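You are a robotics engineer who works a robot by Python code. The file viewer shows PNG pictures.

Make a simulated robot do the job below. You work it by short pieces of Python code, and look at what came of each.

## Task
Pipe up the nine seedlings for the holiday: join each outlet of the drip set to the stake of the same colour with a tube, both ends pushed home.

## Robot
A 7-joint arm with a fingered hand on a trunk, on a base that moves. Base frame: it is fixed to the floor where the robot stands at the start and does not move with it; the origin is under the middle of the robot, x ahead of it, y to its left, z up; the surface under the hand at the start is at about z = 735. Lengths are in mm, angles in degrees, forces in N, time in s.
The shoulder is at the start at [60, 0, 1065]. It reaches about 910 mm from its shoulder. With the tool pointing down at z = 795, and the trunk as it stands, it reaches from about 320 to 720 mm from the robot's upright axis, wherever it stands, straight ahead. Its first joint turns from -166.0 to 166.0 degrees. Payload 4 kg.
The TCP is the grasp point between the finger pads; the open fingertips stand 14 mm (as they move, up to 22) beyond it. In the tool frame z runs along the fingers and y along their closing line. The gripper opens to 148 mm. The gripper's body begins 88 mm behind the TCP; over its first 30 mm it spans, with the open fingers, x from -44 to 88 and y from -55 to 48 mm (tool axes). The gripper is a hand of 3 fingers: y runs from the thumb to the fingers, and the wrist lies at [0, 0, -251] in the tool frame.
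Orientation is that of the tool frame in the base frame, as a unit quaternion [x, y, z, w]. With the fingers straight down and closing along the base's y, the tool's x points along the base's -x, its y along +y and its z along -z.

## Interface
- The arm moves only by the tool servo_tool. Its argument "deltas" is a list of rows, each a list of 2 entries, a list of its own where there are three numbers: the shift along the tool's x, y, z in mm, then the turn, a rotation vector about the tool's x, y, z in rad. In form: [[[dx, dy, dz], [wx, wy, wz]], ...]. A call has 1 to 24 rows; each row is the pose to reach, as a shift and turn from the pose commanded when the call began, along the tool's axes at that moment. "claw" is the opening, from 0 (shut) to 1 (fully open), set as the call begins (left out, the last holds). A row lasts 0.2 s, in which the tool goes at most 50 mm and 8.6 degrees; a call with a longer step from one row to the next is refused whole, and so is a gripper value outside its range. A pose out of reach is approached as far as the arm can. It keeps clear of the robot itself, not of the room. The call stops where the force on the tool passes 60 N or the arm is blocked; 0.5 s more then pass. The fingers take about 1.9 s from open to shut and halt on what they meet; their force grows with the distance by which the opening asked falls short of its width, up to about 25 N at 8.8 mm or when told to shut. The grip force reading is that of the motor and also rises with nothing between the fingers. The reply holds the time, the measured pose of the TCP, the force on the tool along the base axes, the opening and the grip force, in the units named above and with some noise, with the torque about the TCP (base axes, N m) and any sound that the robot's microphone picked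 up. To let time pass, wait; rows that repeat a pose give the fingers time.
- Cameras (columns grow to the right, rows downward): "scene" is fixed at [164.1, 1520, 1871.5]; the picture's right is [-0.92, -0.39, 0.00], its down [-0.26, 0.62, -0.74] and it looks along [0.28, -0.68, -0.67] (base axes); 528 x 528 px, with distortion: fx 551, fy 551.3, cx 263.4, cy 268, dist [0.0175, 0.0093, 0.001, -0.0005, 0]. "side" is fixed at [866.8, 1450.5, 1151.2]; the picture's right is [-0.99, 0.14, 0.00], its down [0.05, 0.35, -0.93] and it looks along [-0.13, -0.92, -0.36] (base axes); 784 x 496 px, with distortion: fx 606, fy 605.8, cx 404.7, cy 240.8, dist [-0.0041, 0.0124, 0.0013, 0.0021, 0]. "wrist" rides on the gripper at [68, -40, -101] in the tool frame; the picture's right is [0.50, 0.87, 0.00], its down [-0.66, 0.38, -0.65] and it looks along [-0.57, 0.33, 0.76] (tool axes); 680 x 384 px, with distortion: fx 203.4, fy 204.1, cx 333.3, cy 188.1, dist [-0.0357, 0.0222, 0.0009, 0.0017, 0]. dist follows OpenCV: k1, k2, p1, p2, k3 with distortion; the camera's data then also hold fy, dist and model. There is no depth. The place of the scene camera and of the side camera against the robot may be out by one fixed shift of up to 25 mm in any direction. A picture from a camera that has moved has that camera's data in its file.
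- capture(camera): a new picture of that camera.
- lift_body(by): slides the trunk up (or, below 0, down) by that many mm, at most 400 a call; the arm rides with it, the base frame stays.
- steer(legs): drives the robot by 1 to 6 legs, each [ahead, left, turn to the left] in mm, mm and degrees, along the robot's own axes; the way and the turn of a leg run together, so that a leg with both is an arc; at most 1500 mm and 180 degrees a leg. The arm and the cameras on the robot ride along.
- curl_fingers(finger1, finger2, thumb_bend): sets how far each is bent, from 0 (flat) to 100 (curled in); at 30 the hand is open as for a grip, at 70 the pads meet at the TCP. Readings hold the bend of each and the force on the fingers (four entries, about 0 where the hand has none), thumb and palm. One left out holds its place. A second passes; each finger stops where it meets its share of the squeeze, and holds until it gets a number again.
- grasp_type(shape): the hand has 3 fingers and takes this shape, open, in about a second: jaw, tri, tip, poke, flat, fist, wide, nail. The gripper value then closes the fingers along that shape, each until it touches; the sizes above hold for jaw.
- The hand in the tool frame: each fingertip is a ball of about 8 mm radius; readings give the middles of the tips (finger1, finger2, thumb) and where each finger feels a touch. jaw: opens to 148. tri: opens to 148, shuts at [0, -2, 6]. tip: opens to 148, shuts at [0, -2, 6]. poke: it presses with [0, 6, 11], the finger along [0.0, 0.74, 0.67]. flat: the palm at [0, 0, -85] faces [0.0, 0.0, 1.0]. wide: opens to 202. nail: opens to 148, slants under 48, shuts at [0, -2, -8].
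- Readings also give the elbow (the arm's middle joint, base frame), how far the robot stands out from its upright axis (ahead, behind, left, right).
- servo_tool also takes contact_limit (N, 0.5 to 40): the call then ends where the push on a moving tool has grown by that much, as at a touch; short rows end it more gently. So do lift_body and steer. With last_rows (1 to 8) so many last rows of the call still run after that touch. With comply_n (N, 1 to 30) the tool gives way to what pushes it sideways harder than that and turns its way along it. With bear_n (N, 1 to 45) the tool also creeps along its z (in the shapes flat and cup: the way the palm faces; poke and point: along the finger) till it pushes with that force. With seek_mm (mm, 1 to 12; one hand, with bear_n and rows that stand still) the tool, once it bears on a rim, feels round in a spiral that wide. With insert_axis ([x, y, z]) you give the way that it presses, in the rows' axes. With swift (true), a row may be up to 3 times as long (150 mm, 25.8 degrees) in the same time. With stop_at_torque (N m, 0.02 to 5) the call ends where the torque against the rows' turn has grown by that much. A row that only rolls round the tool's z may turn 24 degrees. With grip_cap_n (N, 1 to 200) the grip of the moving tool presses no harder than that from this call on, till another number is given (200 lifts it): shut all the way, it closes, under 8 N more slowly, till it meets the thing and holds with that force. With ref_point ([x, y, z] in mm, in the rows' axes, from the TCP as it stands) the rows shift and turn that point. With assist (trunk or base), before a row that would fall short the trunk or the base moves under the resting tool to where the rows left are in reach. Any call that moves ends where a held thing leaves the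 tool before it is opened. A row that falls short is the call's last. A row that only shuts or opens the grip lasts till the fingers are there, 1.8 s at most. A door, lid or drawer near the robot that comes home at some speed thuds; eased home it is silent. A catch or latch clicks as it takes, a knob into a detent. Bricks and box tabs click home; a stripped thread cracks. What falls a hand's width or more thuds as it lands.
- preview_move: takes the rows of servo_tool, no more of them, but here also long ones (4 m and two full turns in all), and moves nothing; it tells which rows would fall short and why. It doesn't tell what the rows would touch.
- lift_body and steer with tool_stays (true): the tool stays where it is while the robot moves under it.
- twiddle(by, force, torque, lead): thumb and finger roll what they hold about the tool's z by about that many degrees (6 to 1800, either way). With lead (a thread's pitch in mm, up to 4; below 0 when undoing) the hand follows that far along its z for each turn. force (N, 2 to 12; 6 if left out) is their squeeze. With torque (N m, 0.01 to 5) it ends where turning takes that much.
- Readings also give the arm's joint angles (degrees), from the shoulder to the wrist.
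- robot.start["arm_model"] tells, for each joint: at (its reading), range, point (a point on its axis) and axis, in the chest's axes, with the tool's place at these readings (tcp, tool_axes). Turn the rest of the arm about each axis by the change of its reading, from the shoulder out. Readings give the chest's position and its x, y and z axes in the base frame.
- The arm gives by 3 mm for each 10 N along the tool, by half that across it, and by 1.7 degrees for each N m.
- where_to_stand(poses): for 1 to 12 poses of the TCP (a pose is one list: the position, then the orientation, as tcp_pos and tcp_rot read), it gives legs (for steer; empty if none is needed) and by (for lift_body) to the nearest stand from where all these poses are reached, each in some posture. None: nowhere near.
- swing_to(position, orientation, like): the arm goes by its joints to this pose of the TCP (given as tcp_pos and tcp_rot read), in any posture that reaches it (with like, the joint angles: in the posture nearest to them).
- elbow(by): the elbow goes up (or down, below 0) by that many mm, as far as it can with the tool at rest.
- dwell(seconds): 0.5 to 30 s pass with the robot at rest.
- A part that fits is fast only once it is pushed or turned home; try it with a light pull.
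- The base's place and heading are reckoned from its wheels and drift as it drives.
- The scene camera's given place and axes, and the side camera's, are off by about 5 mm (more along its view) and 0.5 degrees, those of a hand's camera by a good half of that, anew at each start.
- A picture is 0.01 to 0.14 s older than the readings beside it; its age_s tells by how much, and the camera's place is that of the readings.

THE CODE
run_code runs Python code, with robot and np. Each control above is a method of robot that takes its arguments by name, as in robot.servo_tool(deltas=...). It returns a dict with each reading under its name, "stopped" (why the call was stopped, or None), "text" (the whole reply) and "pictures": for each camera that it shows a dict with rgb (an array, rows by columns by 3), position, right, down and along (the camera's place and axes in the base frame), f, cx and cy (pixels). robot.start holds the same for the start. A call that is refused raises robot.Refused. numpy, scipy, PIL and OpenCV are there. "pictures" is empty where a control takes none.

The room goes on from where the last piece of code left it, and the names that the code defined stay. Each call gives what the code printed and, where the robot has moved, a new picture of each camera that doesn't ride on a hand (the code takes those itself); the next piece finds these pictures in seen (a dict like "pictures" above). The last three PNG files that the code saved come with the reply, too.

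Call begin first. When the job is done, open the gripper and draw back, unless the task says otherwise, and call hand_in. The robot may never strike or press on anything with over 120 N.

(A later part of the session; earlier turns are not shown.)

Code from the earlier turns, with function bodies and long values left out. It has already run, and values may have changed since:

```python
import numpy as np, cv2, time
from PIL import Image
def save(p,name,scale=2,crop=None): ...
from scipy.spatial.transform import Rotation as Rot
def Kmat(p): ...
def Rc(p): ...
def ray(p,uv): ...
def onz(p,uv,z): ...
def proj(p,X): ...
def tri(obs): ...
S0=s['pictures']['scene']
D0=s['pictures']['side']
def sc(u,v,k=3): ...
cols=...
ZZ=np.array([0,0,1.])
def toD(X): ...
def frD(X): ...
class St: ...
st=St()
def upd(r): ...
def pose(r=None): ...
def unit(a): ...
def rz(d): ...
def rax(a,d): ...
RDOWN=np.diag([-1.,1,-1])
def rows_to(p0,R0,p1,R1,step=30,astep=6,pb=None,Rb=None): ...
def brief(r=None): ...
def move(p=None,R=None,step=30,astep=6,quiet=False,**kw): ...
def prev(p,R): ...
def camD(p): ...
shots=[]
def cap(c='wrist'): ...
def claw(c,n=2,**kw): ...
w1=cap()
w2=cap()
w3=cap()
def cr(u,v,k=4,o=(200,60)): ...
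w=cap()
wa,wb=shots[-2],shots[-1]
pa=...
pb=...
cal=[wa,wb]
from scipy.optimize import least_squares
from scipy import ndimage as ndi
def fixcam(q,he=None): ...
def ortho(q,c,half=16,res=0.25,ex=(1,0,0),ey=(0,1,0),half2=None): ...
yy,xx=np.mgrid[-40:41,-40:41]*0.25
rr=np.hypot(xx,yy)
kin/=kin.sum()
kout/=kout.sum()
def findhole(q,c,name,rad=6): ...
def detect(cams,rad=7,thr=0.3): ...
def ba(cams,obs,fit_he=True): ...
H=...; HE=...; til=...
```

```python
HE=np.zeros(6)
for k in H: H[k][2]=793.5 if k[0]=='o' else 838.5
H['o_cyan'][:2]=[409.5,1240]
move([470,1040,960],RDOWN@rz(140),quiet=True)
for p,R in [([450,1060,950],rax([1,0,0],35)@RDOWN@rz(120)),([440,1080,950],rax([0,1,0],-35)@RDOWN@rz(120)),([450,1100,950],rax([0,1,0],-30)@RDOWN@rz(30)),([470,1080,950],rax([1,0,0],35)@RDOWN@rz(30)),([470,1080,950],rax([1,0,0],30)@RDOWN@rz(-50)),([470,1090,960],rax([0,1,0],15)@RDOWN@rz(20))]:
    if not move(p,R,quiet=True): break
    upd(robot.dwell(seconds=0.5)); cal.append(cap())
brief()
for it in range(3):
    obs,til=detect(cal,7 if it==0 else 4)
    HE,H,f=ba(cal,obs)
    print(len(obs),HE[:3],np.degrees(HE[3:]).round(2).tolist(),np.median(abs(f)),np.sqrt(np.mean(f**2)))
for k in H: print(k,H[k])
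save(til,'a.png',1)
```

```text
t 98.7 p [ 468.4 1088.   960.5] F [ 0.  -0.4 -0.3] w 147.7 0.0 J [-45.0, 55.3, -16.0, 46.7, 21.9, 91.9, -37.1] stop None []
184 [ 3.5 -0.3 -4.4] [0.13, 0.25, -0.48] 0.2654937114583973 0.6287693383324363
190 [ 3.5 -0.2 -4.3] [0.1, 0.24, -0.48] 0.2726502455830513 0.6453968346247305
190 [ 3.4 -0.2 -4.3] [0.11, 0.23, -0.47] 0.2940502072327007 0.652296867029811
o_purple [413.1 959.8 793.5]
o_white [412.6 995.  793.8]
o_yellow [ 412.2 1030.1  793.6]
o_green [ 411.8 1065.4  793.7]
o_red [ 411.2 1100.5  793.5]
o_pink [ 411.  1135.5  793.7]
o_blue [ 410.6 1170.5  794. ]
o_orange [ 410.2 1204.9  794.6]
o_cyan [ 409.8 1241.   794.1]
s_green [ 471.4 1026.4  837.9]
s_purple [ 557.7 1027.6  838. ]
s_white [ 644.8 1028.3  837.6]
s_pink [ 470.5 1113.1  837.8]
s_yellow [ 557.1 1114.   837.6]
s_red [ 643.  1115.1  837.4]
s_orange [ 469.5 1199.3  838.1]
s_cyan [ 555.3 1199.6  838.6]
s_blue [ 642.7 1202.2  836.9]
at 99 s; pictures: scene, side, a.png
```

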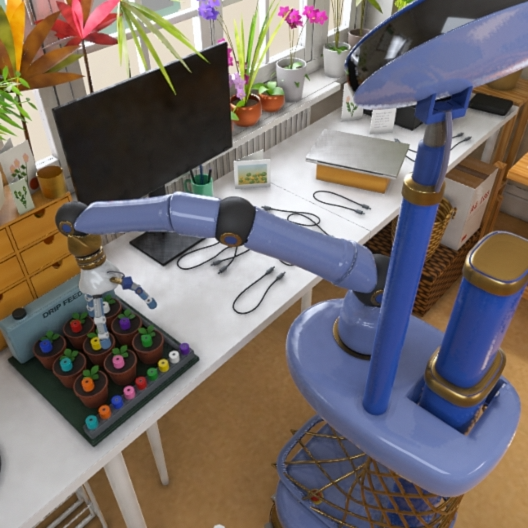

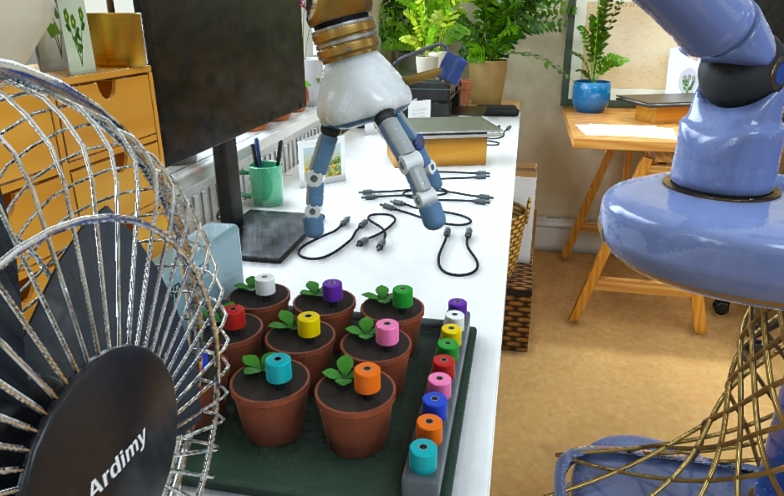

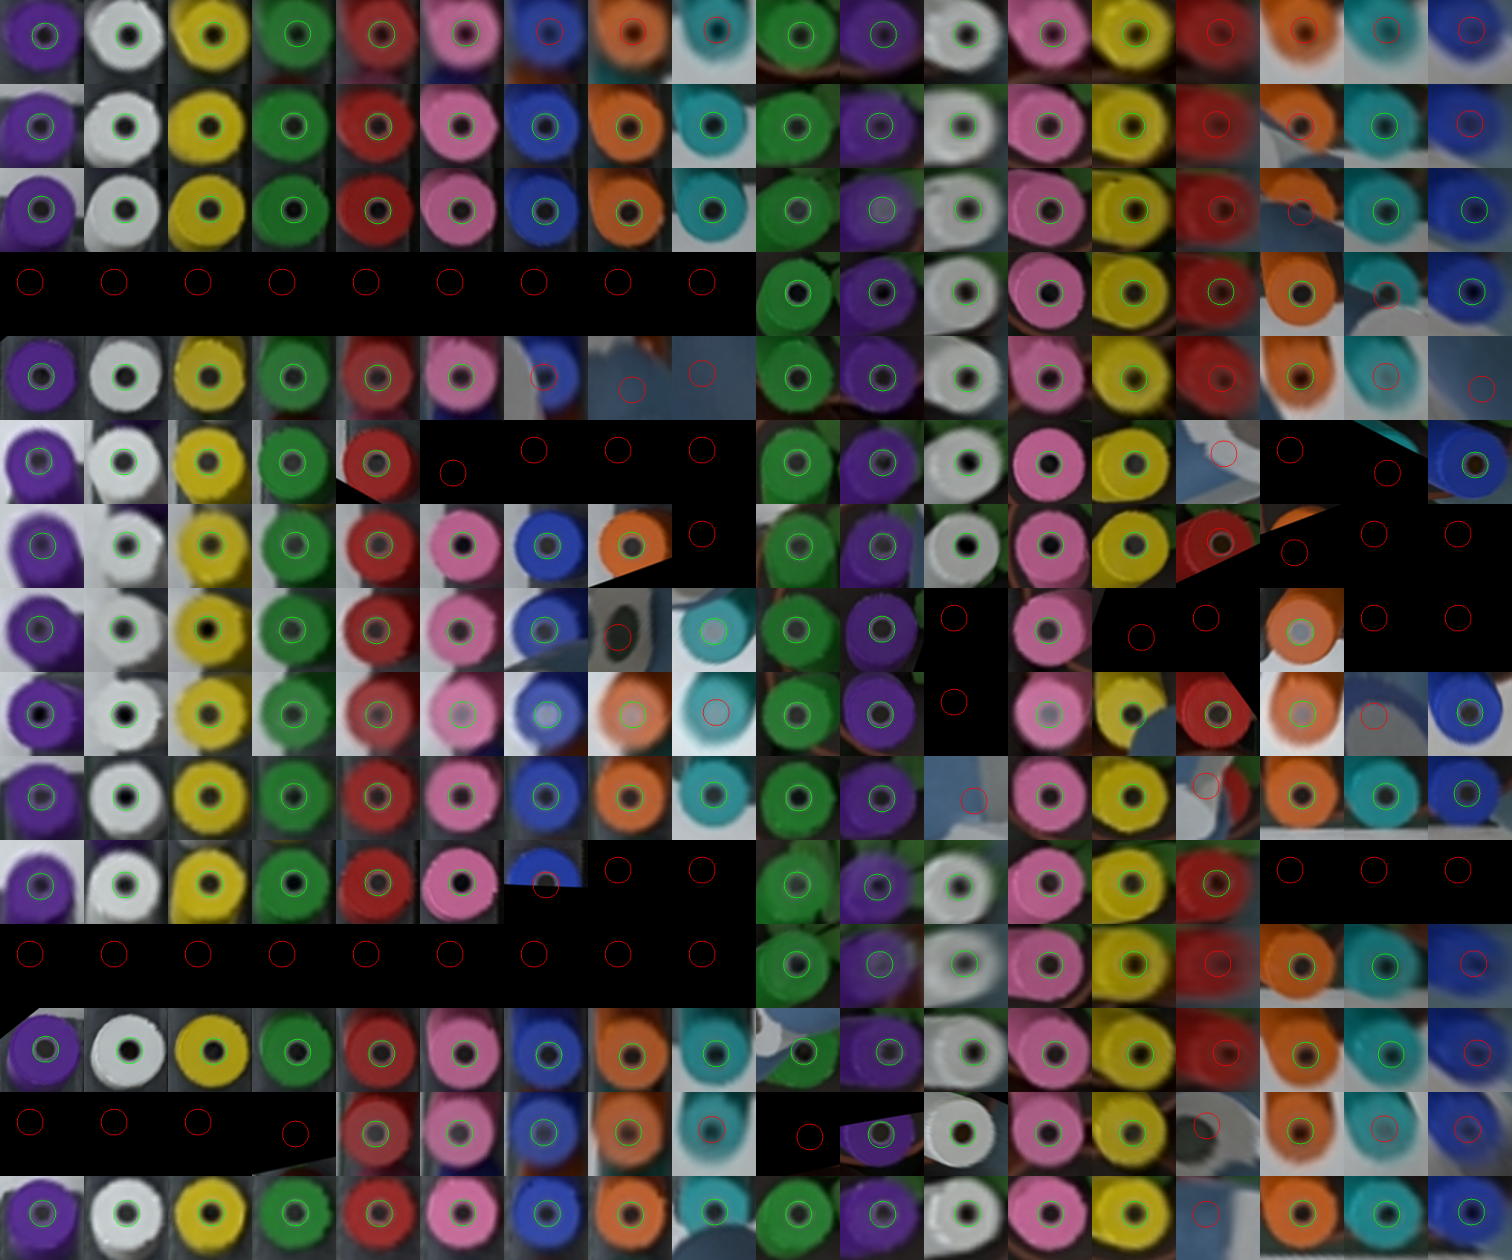

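```python
def adj(q,x):
    R=Rc(q);o=dict(q);o['position']=q['position']+x[:3]
    o['right'],o['down'],o['along']=Rot.from_rotvec(x[3:]).as_matrix()@R
    return o
FX={}
Sd,Dd=camD(S0),camD(D0)
w1f,w2f,w3f=[fixcam(q) for q in(w1,w2,w3)]
A_tip=tri([(w1f,cr(511,286)),(w2f,cr(292,292)),(w3f,cr(459,458))]);print(A_tip)
A_col=tri([(w1f,cr(676,359)),(w2f,cr(460,184)),(w3f,cr(361,318))]);print(A_col)
B_tip=tri([(w1f,cr(430,431)),(w2f,cr(423,433)),(w3f,cr(618,367))]);print(B_tip)
B_col=tri([(w1f,cr(582,488)),(w2f,cr(570,349)),(w3f,cr(522,214))]);print(B_col)
Ac=(A_tip[0]*17+A_col[0]*21)/38;Bc=(B_tip[0]*17+B_col[0]*21)/38
def fitfixed():
  for nm,q,idx,k_,ext in(('scene',Sd,0,3,[(843,828),(812,812)]),('side',Dd,1,2,[(937,465),(894,464)])):
    X=np.array([H[k] for k in cols]+[Ac,Bc]);uv=np.array([sc(*cols[k][idx],k_) for k in cols]+[sc(*e,k_) for e in ext])
    sol=least_squares(lambda x:np.r_[(proj(adj(q,x),X)-uv).ravel(),x[:3]/40,x[3:]*30],np.zeros(6))
    FX[nm]=sol.x;print(nm,sol.x[:3],np.degrees(sol.x[3:]),np.abs(sol.fun[:-6]).max(),sol.fun[:-6].std())
fitfixed()
def cap(c='wrist'):
    q=camD(robot.capture(camera=c)['pictures'][c]); q['tp'],q['tR']=pose(); q['name']=c
    shots.append(q)
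    if len(shots)>60: del shots[0]
    if c=='wrist':
        o=fixcam(q); o['raw']=q; return o
    return adj(q,FX[c])
# plug model: s measured from spigot tip backwards
PL=[(0,10,2.5),(10,32,6.0),(32,38,4.0)]
def perp(d):
    a=np.cross(d,[0,0,1.]) if abs(d[2])<0.9 else np.cross(d,[1.,0,0]); a=unit(a); return a,np.cross(d,a)
def plugpolys(q,tip,d,model=None):
    a,b=perp(d); th=np.linspace(0,2*np.pi,20,endpoint=False); c=np.cos(th)[:,None]*a+np.sin(th)[:,None]*b
    return [cv2.convexHull(proj(q,np.r_[tip-d*s0+r*c,tip-d*s1+r*c]).astype(np.float32))[:,0] for s0,s1,r in (model or PL)]
def view(q,c,half=40,size=500,plugs=(),pts=(),gain=1.0):
    uv=proj(q,c); dist=np.dot(np.array(c)-q['position'],q['along']); h=half*q['f']/dist; k=size/(2*h)
    M=np.array([[k,0,size/2-k*uv[0]],[0,k,size/2-k*uv[1]]])
    im=cv2.warpAffine(np.ascontiguousarray(q['rgb']),M,(size,size),flags=cv2.INTER_CUBIC)
    if gain!=1: im=(255*(im/255.)**(1/gain)).astype(np.uint8)
    T=lambda p:(np.array(p)@M[:,:2].T+M[:,2])
    for tip,d in plugs:
        for pg in plugpolys(q,tip,d): cv2.polylines(im,[np.round(T(pg)*16).astype(np.int32)],True,(255,60,60),1,cv2.LINE_AA,4)
    for p in pts:
        x=T(proj(q,p)); cv2.drawMarker(im,(int(round(x[0])),int(round(x[1]))),(0,255,0),cv2.MARKER_CROSS,9,1)
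    q['M']=M
    return im
def unv(q,x,y):
    M=q['M']; return (np.array([x,y],float)-M[:,2])/M[0,0]
def show(ims,name='a.png',cols_=3):
    ims=list(ims)
    if len(ims)>cols_:
        while len(ims)%cols_: ims.append(np.zeros_like(ims[0]))
    Image.fromarray(np.vstack([np.hstack(ims[i:i+cols_]) for i in range(0,len(ims),cols_)])).save(name)
dA=unit(A_tip[0]-A_col[0]);dB=unit(B_tip[0]-B_col[0])
show([view(q,(Ac+Bc)/2,45,500,[(A_tip[0],dA),(B_tip[0],dB)]) for q in(w1f,w2f,w3f)])
# tube length
pts=[(843,828),(822,848),(803,875),(790,905),(765,928),(730,941),(708,935),(700,918),(712,895),(745,862),(780,835),(812,812)]
P=onz(adj(Sd,FX['scene']),np.array([sc(*p) for p in pts]),738);print('len between plug centres',np.linalg.norm(np.diff(P,axis=0),axis=1).sum())
```

```text
(array([441.4, 539.8, 742.8]), [array([0.3, 0.2]), array([ 0.5, -1.1]), array([0.9, 0.8])])
(array([441.6, 579.2, 738.8]), [array([-1.5,  0.9]), array([ 0.5, -1.9]), array([-0.2,  0.7])])
(array([483.6, 541. , 739.9]), [array([0.1, 0.3]), array([ 0.4, -1.2]), array([0.9, 1. ])])
(array([482.2, 580.4, 739.1]), [array([-1. ,  0.7]), array([ 0.9, -1.7]), array([0.2, 1.1])])
scene [-26.1 -10.1 -14.1] [-0.8  1.4 -0.2] 0.6673531977258449 0.2966698465075268
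side [-16.3   5.8  -4.2] [0.2 0.8 0.3] 1.1186599343199077 0.5000293569901106
len between plug centres 426.62775110718906
at 99 s; pictures: a.png
```

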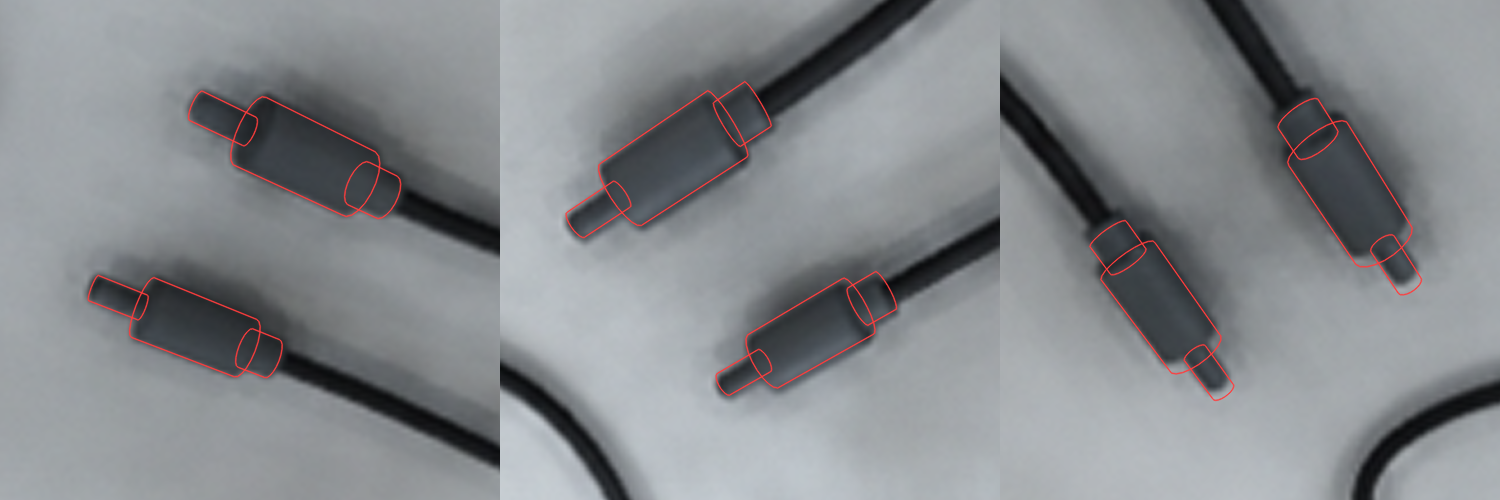

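```python
from scipy.optimize import minimize
PL=[(0,9.5,2.5),(9.5,32,6.1),(32,38,4.2)]
def fproj(q,X):
    if '_R' not in q: q['_R']=Rc(q)
    c=(X-q['position'])@q['_R'].T; x=c[...,0]/c[...,2]; y=c[...,1]/c[...,2]; k1,k2,p1,p2,_=q['dist']; r2=x*x+y*y; f=1+k1*r2+k2*r2*r2
    return np.stack([q['f']*(x*f+2*p1*x*y+p2*(r2+2*x*x))+q['cx'],q['fy']*(y*f+p1*(r2+2*y*y)+2*p2*x*y)+q['cy']],-1)
def silh(q,tip,d):
    # silhouette sample points (3D) and outward offsets
    vw=unit(tip-d*19-q['position']); n=unit(np.cross(d,vw)); m=np.cross(n,d)  # m ~ along view
    P=[];N=[];W=[]
    for (s0,s1,r),k,wt in zip(PL,(5,10,3),(1.3,1,0.8)):
        for s_ in np.linspace(s0+1.2,s1-1.2,k):
            for sg in(1,-1): P.append(tip-d*s_+sg*r*n);N.append(sg*n);W.append(wt)
    cd=np.dot(vw,d); ax=unit(d-vw*cd)   # axis direction in picture
    sg=1 if np.dot(m,ax)>0 else -1
    for s_,r,offs,o in((0.3,2.0,(-.5,0,.5),1),(PL[1][0],PL[1][2],(-.85,-.65,.65,.85),1),(PL[1][1],PL[1][2],(-.88,.88),-1),(PL[2][1],PL[2][2],(-.8,.8),-1)):
        for f in offs: P.append(tip-d*s_+r*f*n+o*sg*r*np.sqrt(1-f*f)*m);N.append(o*ax);W.append(1.5)
    return np.array(P),np.array(N),np.array(W)
def samp(q,uv):
    if '_f' not in q: q['_f']=cv2.GaussianBlur(np.sqrt(q['rgb'].astype(np.float32)+4)*16,(0,0),0.5)
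    return np.stack([ndi.map_coordinates(q['_f'][...,c],[uv[:,1],uv[:,0]],order=1,mode='nearest') for c in range(3)],-1)
def pscore(q,tip,d,e=1.0,signed=True):
    P,N,W=silh(q,tip,d); px=np.dot(tip-d*19-q['position'],q['along'])/q['f']*e
    a=samp(q,fproj(q,P+N*px)); b=samp(q,fproj(q,P-N*px))
    if signed: g=(a-b).mean(1); g=np.sign(g)*np.sqrt(abs(g)+4)-2*np.sign(g)
    else:
        g=np.sqrt(np.linalg.norm(a-b,axis=1)/1.7+4)-2
        chroma=b.max(1)-b.min(1); g=g-0.04*np.maximum(chroma-18,0)
    return (g*W).sum()/W.sum()
def fitplug(qs,tip,d,flat=None,rng=4,arng=12,signed=True,n=10,prior=0.0):
    tip=np.array(tip,float);d=unit(d);c0=tip-d*19; a,b=perp(d)
    def mk(x):
        if flat is not None:
            dd=rz(x[2]*3)@unit([d[0],d[1],0]); c=np.array([c0[0]+x[0],c0[1]+x[1],flat])
        else:
            dd=unit(d+np.radians(3)*(x[3]*a+x[4]*b)); c=c0+x[:3]
        return c+dd*19,dd
    k=3 if flat is not None else 5
    sd=np.array([rng,rng,arng/3] if k==3 else [rng,rng,rng,arng/3,arng/3])
    f=lambda x,e:-np.mean([pscore(q,*mk(x),e,signed) for q in qs])+prior*np.sum((x/sd)**2)
    rs=np.random.RandomState(0); X=np.r_[np.zeros((1,k)),rs.uniform(-1,1,(150 if k==3 else 300,k))*sd]
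    X=X[np.argsort([f(x,2.0) for x in X])[:max(2,n//3)]]
    best=None
    for x in X:
        for e in(1.8,1.0):
            o=minimize(f,x,args=(e,),method='Nelder-Mead',options=dict(initial_simplex=np.r_[[x],x+np.eye(k)*0.8],xatol=0.05,fatol=0.003)); x=o.x
        if best is None or o.fun<best.fun: best=o
    t,dd=mk(best.x); return t,dd,-best.fun
def tilt_R(d,alpha,top='thumb'):
    d=unit([d[0],d[1],0]); a=np.radians(alpha); z=np.sin(a)*d-np.cos(a)*ZZ; t=np.cos(a)*d+np.sin(a)*ZZ
    y=-t; R=np.array([np.cross(y,z),y,z]).T
    if top=='f1': R=R@rz(-120)
    if top=='f2': R=R@rz(120)
    return R
def still(t=0.5): return upd(robot.dwell(seconds=t))
t0=time.time()
for q in(w1f,w2f,w3f): print(fitplug([q],A_tip[0],dA,flat=741))
print(time.time()-t0)
move([440,800,960],RDOWN@rz(20),quiet=True)
for top in('thumb','f1'):
    R=tilt_R([0,-1,0],60,top); print(top,R[:,0].round(2).tolist()); prev([441,567,800],R)
```

```text
(array([441.8, 539.7, 741. ]), array([ 0., -1.,  0.]), np.float64(4.038902053516873))
(array([442.4, 539.3, 741. ]), array([ 0., -1.,  0.]), np.float64(3.548411573055261))
(array([440.9, 541.9, 741. ]), array([-0.1, -1. ,  0. ]), np.float64(3.8925527577900763))
1.5501606464385986
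err 4.7 0.4 t 101.2 p [442.8 802.3 962.9] F [0.5 0.1 0.2] w 147.7 0.0 J [-39.5, 16.7, -28.7, 112.5, 10.1, 53.1, -64.0] stop None []
thumb [-1.0, -0.0, 0.0]
every row is in reach
fingertips at the last pose, as now bent (base frame): [[534.0, 432.0, 760.0], [669.0, 386.0, 760.0], [582.0, 352.0, 867.0]]
f1 [0.5, -0.43, 0.75]
every row is in reach
fingertips at the last pose, as now bent (base frame): [[582.0, 352.0, 867.0], [534.0, 432.0, 760.0], [669.0, 386.0, 760.0]]
at 101 s; pictures: scene, side
```

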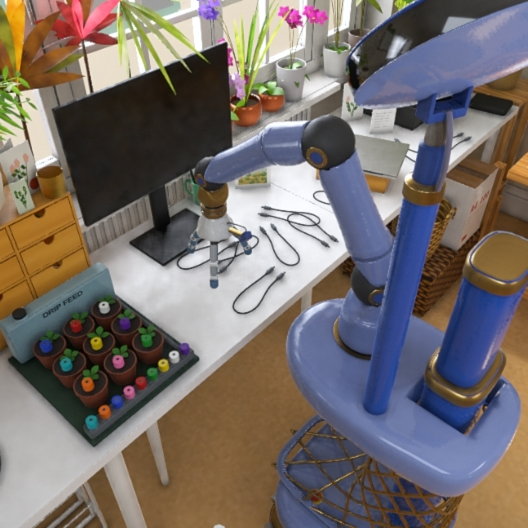

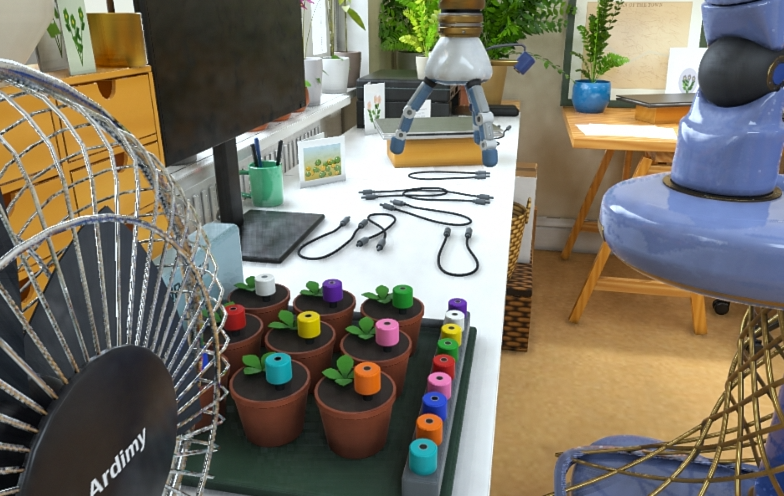

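```python
def fine(p,R=None,tol=0.6,n=4,ref=np.zeros(3),**kw):
    # p is the wanted place of the tool point ref
    for i in range(n):
        p0,R0=pose(); Rt=R0 if R is None else R
        e=np.array(p)-(p0+R0@ref); rv=Rot.from_matrix(R0.T@Rt).as_rotvec()
        if np.linalg.norm(e)<tol and np.degrees(np.linalg.norm(rv))<0.6: break
        g=0.85 if np.linalg.norm(e)>3 else 0.6
        if np.linalg.norm(e)>25 or np.degrees(np.linalg.norm(rv))>6: print('fine: too far',e); break
        r=upd(robot.servo_tool(deltas=[[[float(x) for x in R0.T@e*g],[float(x) for x in rv*0.8]]]*2,**kw))
        if r['stopped']: print('fine stopped',r['stopped']);break
    p0,R0=pose(); return np.array(p)-(p0+R0@ref)
def tips(r=None):
    r=r or st.r; p,R=pose(r); return p+np.array(r['fingertips'])@R.T
PIN=np.array([0,8.1,6])
R=tilt_R([0,-1,0],60)
claw(0.2)
move([441,575,860],R)
move(np.array([441.5,567,785])-R@PIN,R)
still(); w=cap(); d=cap('side')
tp,dd,s_=fitplug([w],[441.5,540,741],[0,-1,0],flat=741);print(tp,dd.round(3).tolist(),s_)
print(tips())
save(w,'b.png',2)
show([view(w,tp-dd*19,50,600,[(tp,dd)],tips()),view(d,tp-dd*19+ZZ*40,120,600,[(tp,dd)],tips())])
```

```text
err 3.3 0.3 t 106.6 p [439.9 572.5 858.1] F [ 0.1  0.1 -0.2] w 29.3 0.0 J [-51.3, 57.5, -45.8, 117.7, -31.1, 40.2, -46.2] stop None []
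err 1.6 0.2 t 107.7 p [440.  567.6 794.8] F [-0.7 -0.  -0.1] w 29.3 0.0 J [-48.2, 67.0, -41.6, 113.8, -29.4, 36.2, -41.3] stop None []
[449.9 544.  741. ] [0.261, -0.965, 0.0] 2.168466123647672
[[420.3 568.1 781.9]
 [460.4 568.5 781.5]
 [439.8 550.5 812. ]]
at 108 s; pictures: scene, side, b.png, a.png
```

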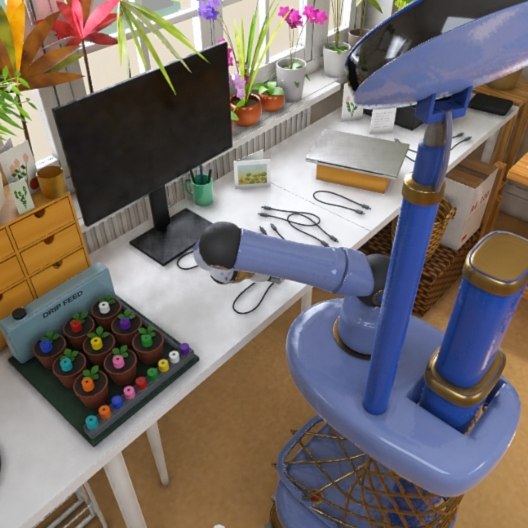

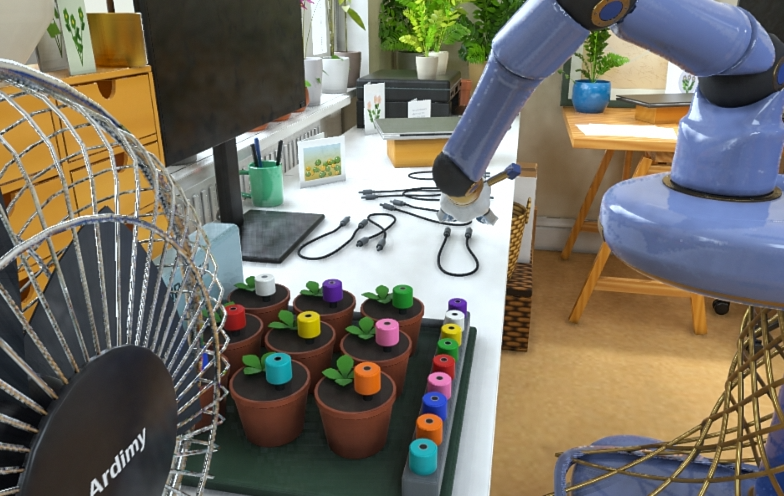

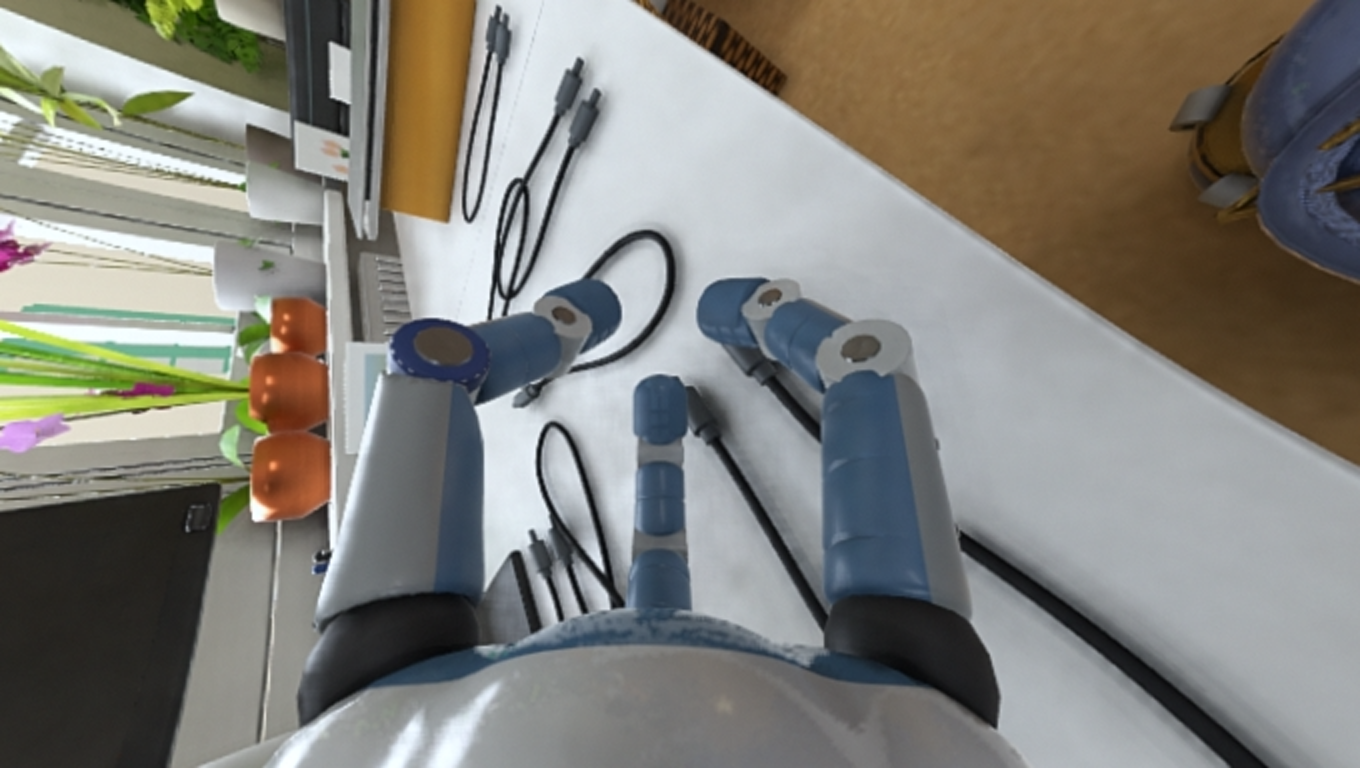

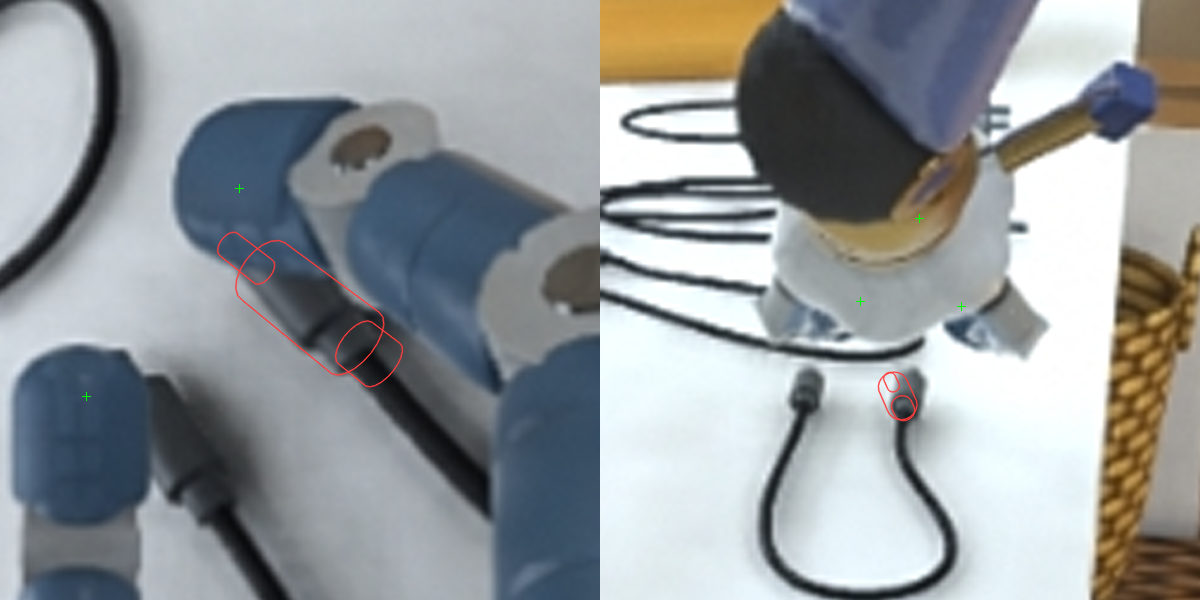

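```python
def camT(q):
    o={k:v for k,v in q.items() if k not in('_R',)}; p,R=q['tp'],q['tR']
    o['position']=R.T@(q['position']-p)
    for k in('right','down','along'): o[k]=R.T@q[k]
    return o
wt=camT(w); print(wt['position'])
for n,uv,x in(('PIP',(442,345),10),('DIP',(562,315),8),('PIPouter',(391,345),10),('base',(385,600),9)):
    dr=ray(wt,sc(*uv,2)); print(n,wt['position']+dr*(x-wt['position'][0])/dr[0])
move(np.array([441.5,600,775])-R@PIN,R)
still(); w=cap()
tp,dd,s_=fitplug([w],[441.5,540,741],[0,-1,0],flat=741);print(tp,dd.round(3).tolist(),s_)
i1=view(w,tp-dd*19,50,500,[(tp,dd)],tips())
move(np.array([425,590,770])-R@PIN,R)
still(); w=cap()
tp2,dd2,s_=fitplug([w],[441.5,540,741],[0,-1,0],flat=741);print(tp2,dd2.round(3).tolist(),s_)
show([i1,view(w,tp-dd*19,50,500,[(tp2,dd2)],tips())])
```

```text
[  71.6  -38.1 -104.8]
PIP [ 10.  -53.  -42.2]
DIP [  8.  -33.6 -13.9]
PIPouter [ 10.  -60.  -46.8]
base [  9.  -42.2 -85.6]
err 1.7 0.2 t 109.3 p [441.3 602.4 786.1] F [-0.   1.   0.2] w 29.3 0.0 J [-50.4, 67.2, -38.9, 111.2, -27.6, 40.3, -40.2] stop None []
[442.9 535.3 741. ] [0.03, -1.0, 0.0] 3.4363604895976367
err 0.9 0.3 t 110.3 p [424.2 590.8 780.2] F [ 1.2 -0.5  0.9] w 29.3 0.1 J [-51.2, 68.2, -39.4, 114.7, -28.2, 36.7, -38.2] stop None []
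[443.7 535.3 741. ] [0.019, -1.0, 0.0] 3.5555641633590507
at 111 s; pictures: scene, side, a.png
```

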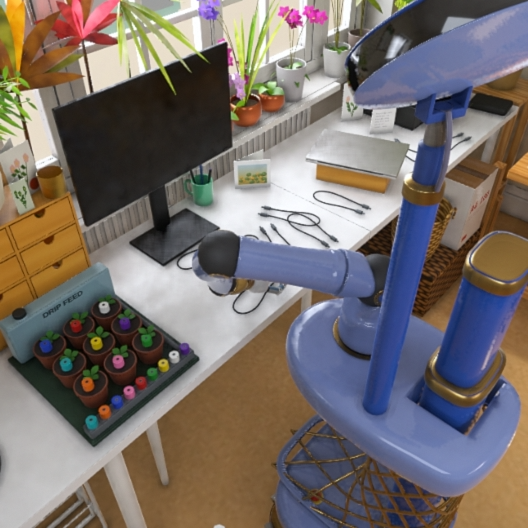

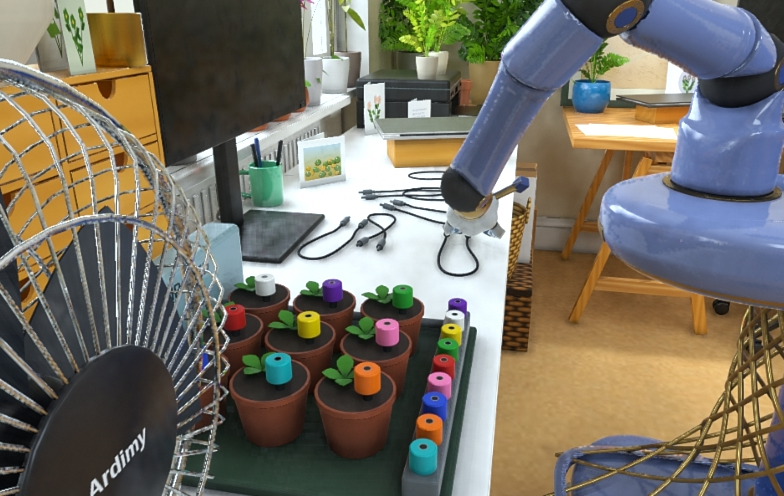

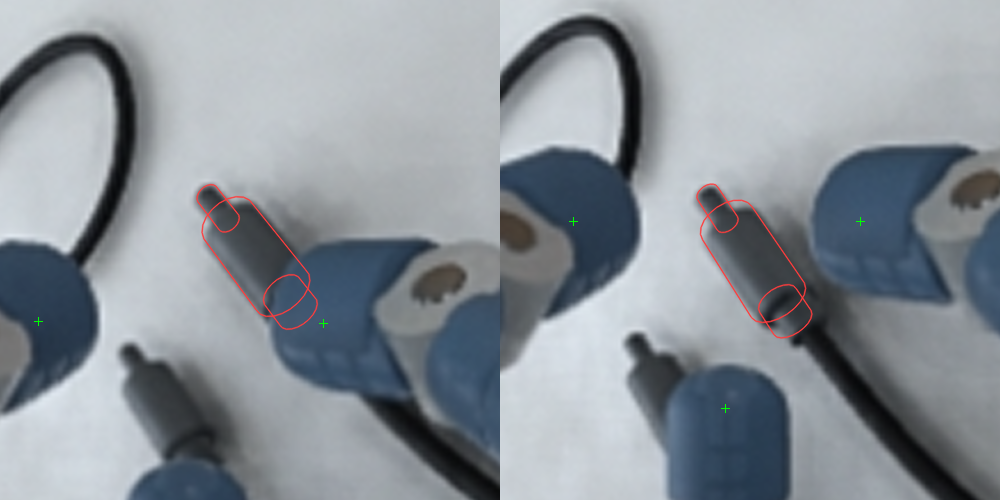

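```python
print(fitplug([w,w1f,w2f,w3f],[442,538,742],[0,-1,0]))
claw(0.17)
pin=np.array([442.3,538+26.5,760])
move(pin-R@PIN,R); print(fine(pin,R,ref=PIN))
p0,R0=pose()
move(p0-ZZ*22,R0,step=2,contact_limit=2.0)
print(tips()); print(st.r['text'])
still(); w=cap()
tp,dd,s_=fitplug([w],[442,538,741],[0,-1,0],flat=741);print(tp,dd.round(3).tolist(),s_)
show([view(w,tp-dd*19,50,600,[(tp,dd)],tips())])
```

```text
(array([441.5, 539.6, 743.6]), array([-0. , -1. ,  0.1]), np.float64(3.292303454590547))
err 3.4 0.1 t 112.7 p [444.6 565.8 767.5] F [0.6 0.1 0.1] w 25.5 0.1 J [-47.2, 71.2, -40.8, 111.3, -27.8, 34.8, -40.8] stop None []
[ 0.5  0.4 -0.2]
err 7.4 0.1 t 117.1 p [443.  566.2 755.4] F [-0.3 -0.3  2. ] w 25.3 0.0 J [-46.9, 73.0, -39.9, 110.3, -27.5, 34.4, -39.7] stop stopped in row 9: the force on the tool changed by as much as was asked; the commanded pose now lies on the row's line, as far along as the tool got ['touch: [[32.2, 26.0, -3.5], [-32.1, 26.4, -3.4], -]', "stopped in row 9: the force on the tool changed by as much as was asked; the commanded pose now lies on the row's line, as far along as the tool got"]
[[425.2 566.4 743.3]
 [460.9 565.1 745.1]
 [442.3 550.  769.5]]
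time_s: 117.1
tcp_pos: [601.2, 394.3, 755.4]
tcp_rot: [0.142, 0.854, -0.494, -0.081]
contact_force: [-0.4, -0.2, 2.0]
moment: [0.07, 0.0, -0.04]
gripper_width: 25.3
gripper_force: 0.0
shape: jaw
bend: [64.0, 64.0, 63.0]
finger forces: [1.2, 0.4, 0.1, 0.0, 0.0, 0.0]
fingertips: [[17.9, 10.5, 5.9], [-17.8, 8.4, 6.1], [0.7, -20.3, 7.0]]
touch: [[32.2, 26.0, -3.5], [-32.1, 26.4, -3.4], -]
joint angles: [-46.9, 73.0, -39.9, 110.3, -27.5, 34.4, -39.7]
elbow: [576.1, 781.7, 1135.2]
joints allow a turn about the tool's z of: [280.0, -160.0]
trunk travel left (down, up): [-498.0, 92.0]
robot x, y, heading: [217.3, 659.1, -18.0]
stands out: [505.0, 308.0, 320.0, 311.0]
chest position: [218.6, 660.3, 1063.2]
chest axes: [[0.9503, -0.3114, 0.0], [0.3114, 0.9503, -0.0001], [0.0001, 0.0001, 1.0]]
stopped in row 9: the force on the tool changed by as much as was asked; the commanded pose now lies on the row's line, as far along as the tool got
[442.4 536.8 741. ] [0.019, -1.0, 0.0] 3.154920261867797
at 118 s; pictures: scene, side, a.png
```

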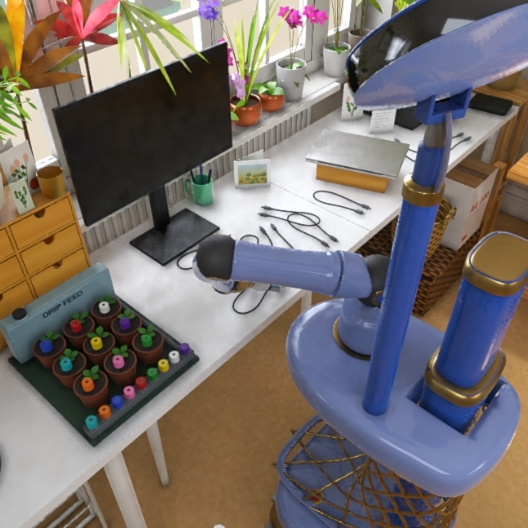

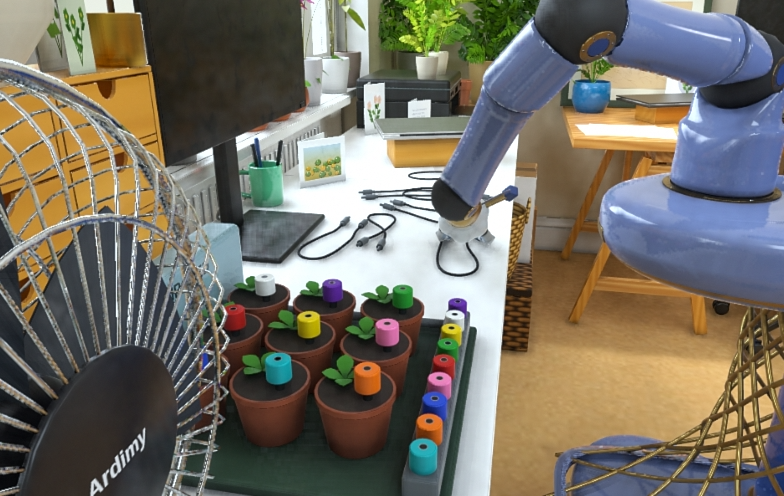

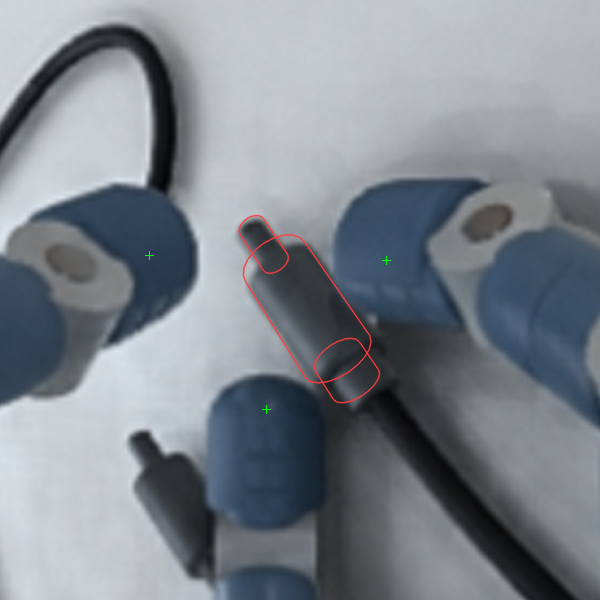

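```python
claw(0.135)
print(tips())
p0,R0=pose()
move(p0-ZZ*5,R0,step=1,contact_limit=1.5)
print(tips())
r=claw(0.0,n=4,grip_cap_n=12)
print(r['text']); print(tips())
still(); w=cap()
tp,dd,s_=fitplug([w],[442,538,741],[0,-1,0],flat=741);print(tp,dd.round(3).tolist(),s_)
i1=view(w,tp-dd*19,50,600,[],tips())
p0,R0=pose()
move(p0+ZZ*20,R0,step=5)
still(); print(st.r['text']); w=cap()
show([i1,view(w,tp-dd*19+ZZ*20,50,600,[],tips())])
```

```text
[[425.7 565.5 743.1]
 [458.  564.5 743.2]
 [442.4 552.3 766.4]]
err 5.9 0.0 t 120.3 p [441.6 566.6 754.8] F [ 0.7  0.1 -0.5] w 19.7 0.0 J [-47.1, 73.1, -39.9, 110.4, -27.5, 34.3, -39.6] stop stopped in row 3: the force on the tool changed by as much as was asked; the commanded pose now lies on the row's line, as far along as the tool got ['touch: [[30.1, 25.1, -3.2], [-29.6, 25.0, -3.7], -]', "stopped in row 3: the force on the tool changed by as much as was asked; the commanded pose now lies on the row's line, as far along as the tool got"]
[[426.5 566.  743.7]
 [456.5 565.8 744.3]
 [442.4 553.1 767.2]]
time_s: 122.2
tcp_pos: [599.6, 393.8, 753.8]
tcp_rot: [0.141, 0.855, -0.493, -0.081]
contact_force: [1.0, 0.1, 0.7]
mean force: [-0.01, 0.06, 0.15]
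moment: [0.0, -0.03, -0.01]
gripper_width: 7.6
gripper_force: 12.4
shape: jaw
bend: [69.0, 69.0, 73.0]
finger forces: [8.9, 8.6, 0.0, 0.0, 0.0, 0.0]
fingertips: [[10.2, 4.1, 4.1], [-10.0, 3.6, 3.5], [-0.2, -2.9, 2.6]]
touch: [[6.0, 3.6, 9.1], [-5.9, 4.9, 9.0], -]
joint angles: [-47.1, 73.0, -40.0, 110.6, -27.5, 34.2, -39.5]
elbow: [576.0, 780.7, 1131.7]
joints allow a turn about the tool's z of: [280.0, -160.0]
trunk travel left (down, up): [-498.0, 92.0]
robot x, y, heading: [217.3, 659.1, -18.0]
stands out: [503.0, 308.0, 320.0, 311.0]
chest position: [218.6, 660.3, 1063.2]
chest axes: [[0.9503, -0.3114, -0.0001], [0.3114, 0.9503, -0.0001], [0.0001, 0.0001, 1.0]]
[[431.5 563.8 748.2]
 [451.7 564.  748.9]
 [441.9 561.5 755. ]]
[442.2 534.  741. ] [0.002, -1.0, 0.0] 2.027596120676283
err 1.4 0.0 t 123.8 p [441.3 564.8 775.1] F [-0.3  1.5 -0.9] w 7.6 12.6 J [-47.6, 70.1, -41.0, 112.3, -28.4, 34.8, -40.7] stop None ['touch: [[6.2, 3.4, 9.5], [-5.7, 4.6, 8.8], -]']
time_s: 124.6
tcp_pos: [599.2, 393.5, 774.8]
tcp_rot: [0.141, 0.855, -0.493, -0.081]
contact_force: [0.7, -0.6, 0.7]
mean force: [0.18, -0.01, -0.07]
moment: [-0.02, -0.04, -0.01]
gripper_width: 7.6
gripper_force: 11.9
shape: jaw
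bend: [69.0, 69.0, 73.0]
finger forces: [9.1, 8.7, 0.0, 0.1, 0.0, 0.0]
fingertips: [[10.2, 4.1, 4.1], [-10.0, 3.6, 3.5], [-0.2, -2.9, 2.6]]
touch: [[6.1, 4.3, 8.7], [-5.4, 4.0, 9.0], -]
joint angles: [-47.5, 70.1, -41.0, 112.2, -28.4, 34.9, -40.7]
elbow: [572.1, 781.6, 1151.6]
trunk travel left (down, up): [-498.0, 92.0]
robot x, y, heading: [217.3, 659.1, -18.0]
stands out: [505.0, 308.0, 320.0, 311.0]
chest position: [218.6, 660.3, 1063.2]
chest axes: [[0.9503, -0.3114, -0.0001], [0.3114, 0.9503, -0.0001], [0.0001, 0.0001, 1.0]]
at 125 s; pictures: scene, side, a.png
```

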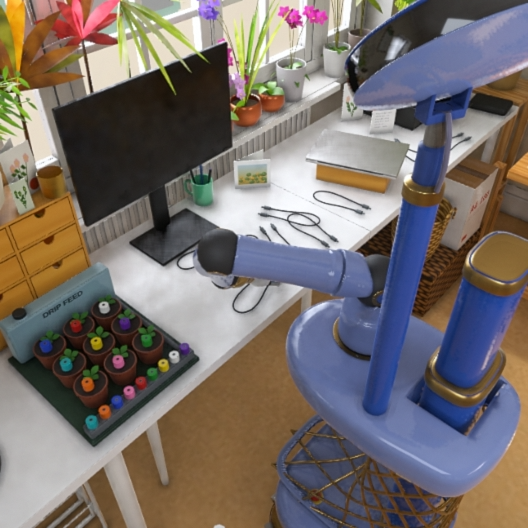

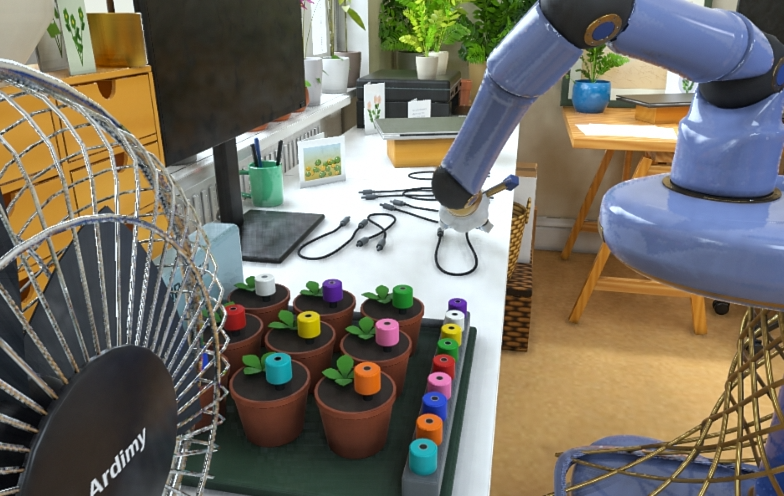

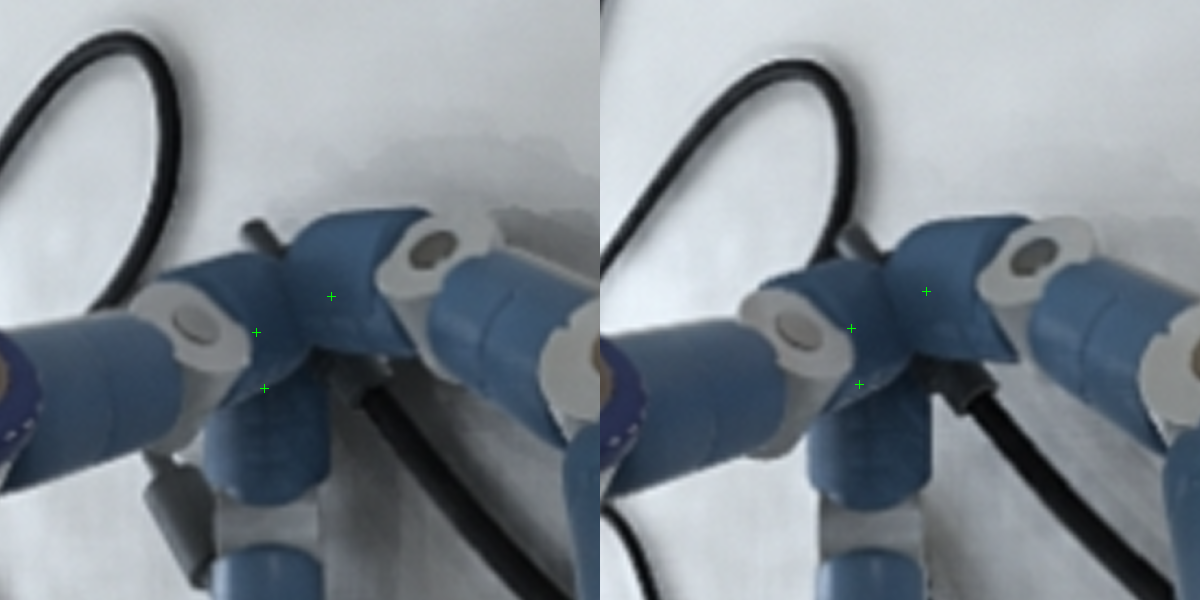

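```python
wt=camT(w)
def onx(qt,uv,x=0):
    dr=ray(qt,uv); return qt['position']+dr*(x-qt['position'][0])/dr[0]
a=onx(wt,unv(w,850-600,232)); b=onx(wt,unv(w,980-600,400)); print(a,b,np.linalg.norm(a-b),unit(a-b).round(2).tolist())
p0,R0=pose()
move(p0+ZZ*50,R0,step=15)
# pitch to plug-down while moving towards the tube's side
R2=rax([1,0,0],45)@R0
move([441,620,860],R2,step=15,astep=5)
still(); w=cap(); d=cap('side'); e=cap('scene'); print(st.r['text'])
p0,R0=pose()
show([view(w,p0+R0@[0,4,9],40,500),view(d,p0,50,500,gain=1.3),view(e,p0,80,500)])
```

```text
[ 0.  -4.3 29.4] [ 0.  19.8 -1.2] 38.9479310876152 [0.0, -0.62, 0.79]
err 2.8 0.6 t 129.6 p [442.7 567.3 824.5] F [ 0.3 -0.2 -0.1] w 7.6 11.5 J [-48.8, 62.4, -43.5, 115.3, -30.3, 38.2, -44.1] stop None ['touch: [[6.8, 3.5, 7.6], [-6.3, 4.5, 7.3], -]']
err 63.8 45.4 t 130.5 p [442.3 567.4 824. ] F [ 0.3 -0.6  0.1] w 0.2 0.1 J [-48.8, 62.6, -43.5, 115.3, -30.4, 38.3, -43.9] stop stopped in row 1: the held thing left the tool; the commanded pose is now the measured one ['stopped in row 1: the held thing left the tool; the commanded pose is now the measured one']
time_s: 131.0
tcp_pos: [600.8, 395.6, 824.0]
tcp_rot: [0.143, 0.853, -0.495, -0.086]
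contact_force: [0.0, -0.5, -0.2]
mean force: [0.39, -0.12, -0.2]
moment: [0.04, 0.02, -0.01]
gripper_width: 0.2
gripper_force: 12.3
shape: jaw
bend: [70.0, 70.0, 70.0]
finger forces: [0.0, 0.1, 0.1, 0.0, 0.1, 0.0]
fingertips: [[6.5, 4.2, 5.6], [-6.8, 3.8, 6.3], [-0.4, -3.8, 6.3]]
joint angles: [-48.8, 62.6, -43.5, 115.3, -30.4, 38.2, -43.9]
elbow: [553.6, 775.5, 1195.6]
trunk travel left (down, up): [-498.0, 92.0]
robot x, y, heading: [217.3, 659.1, -18.0]
stands out: [507.0, 308.0, 320.0, 311.0]
chest position: [218.6, 660.3, 1063.2]
chest axes: [[0.9503, -0.3114, -0.0001], [0.3114, 0.9503, -0.0002], [0.0001, 0.0001, 1.0]]
at 131 s; pictures: scene, side, a.png
```

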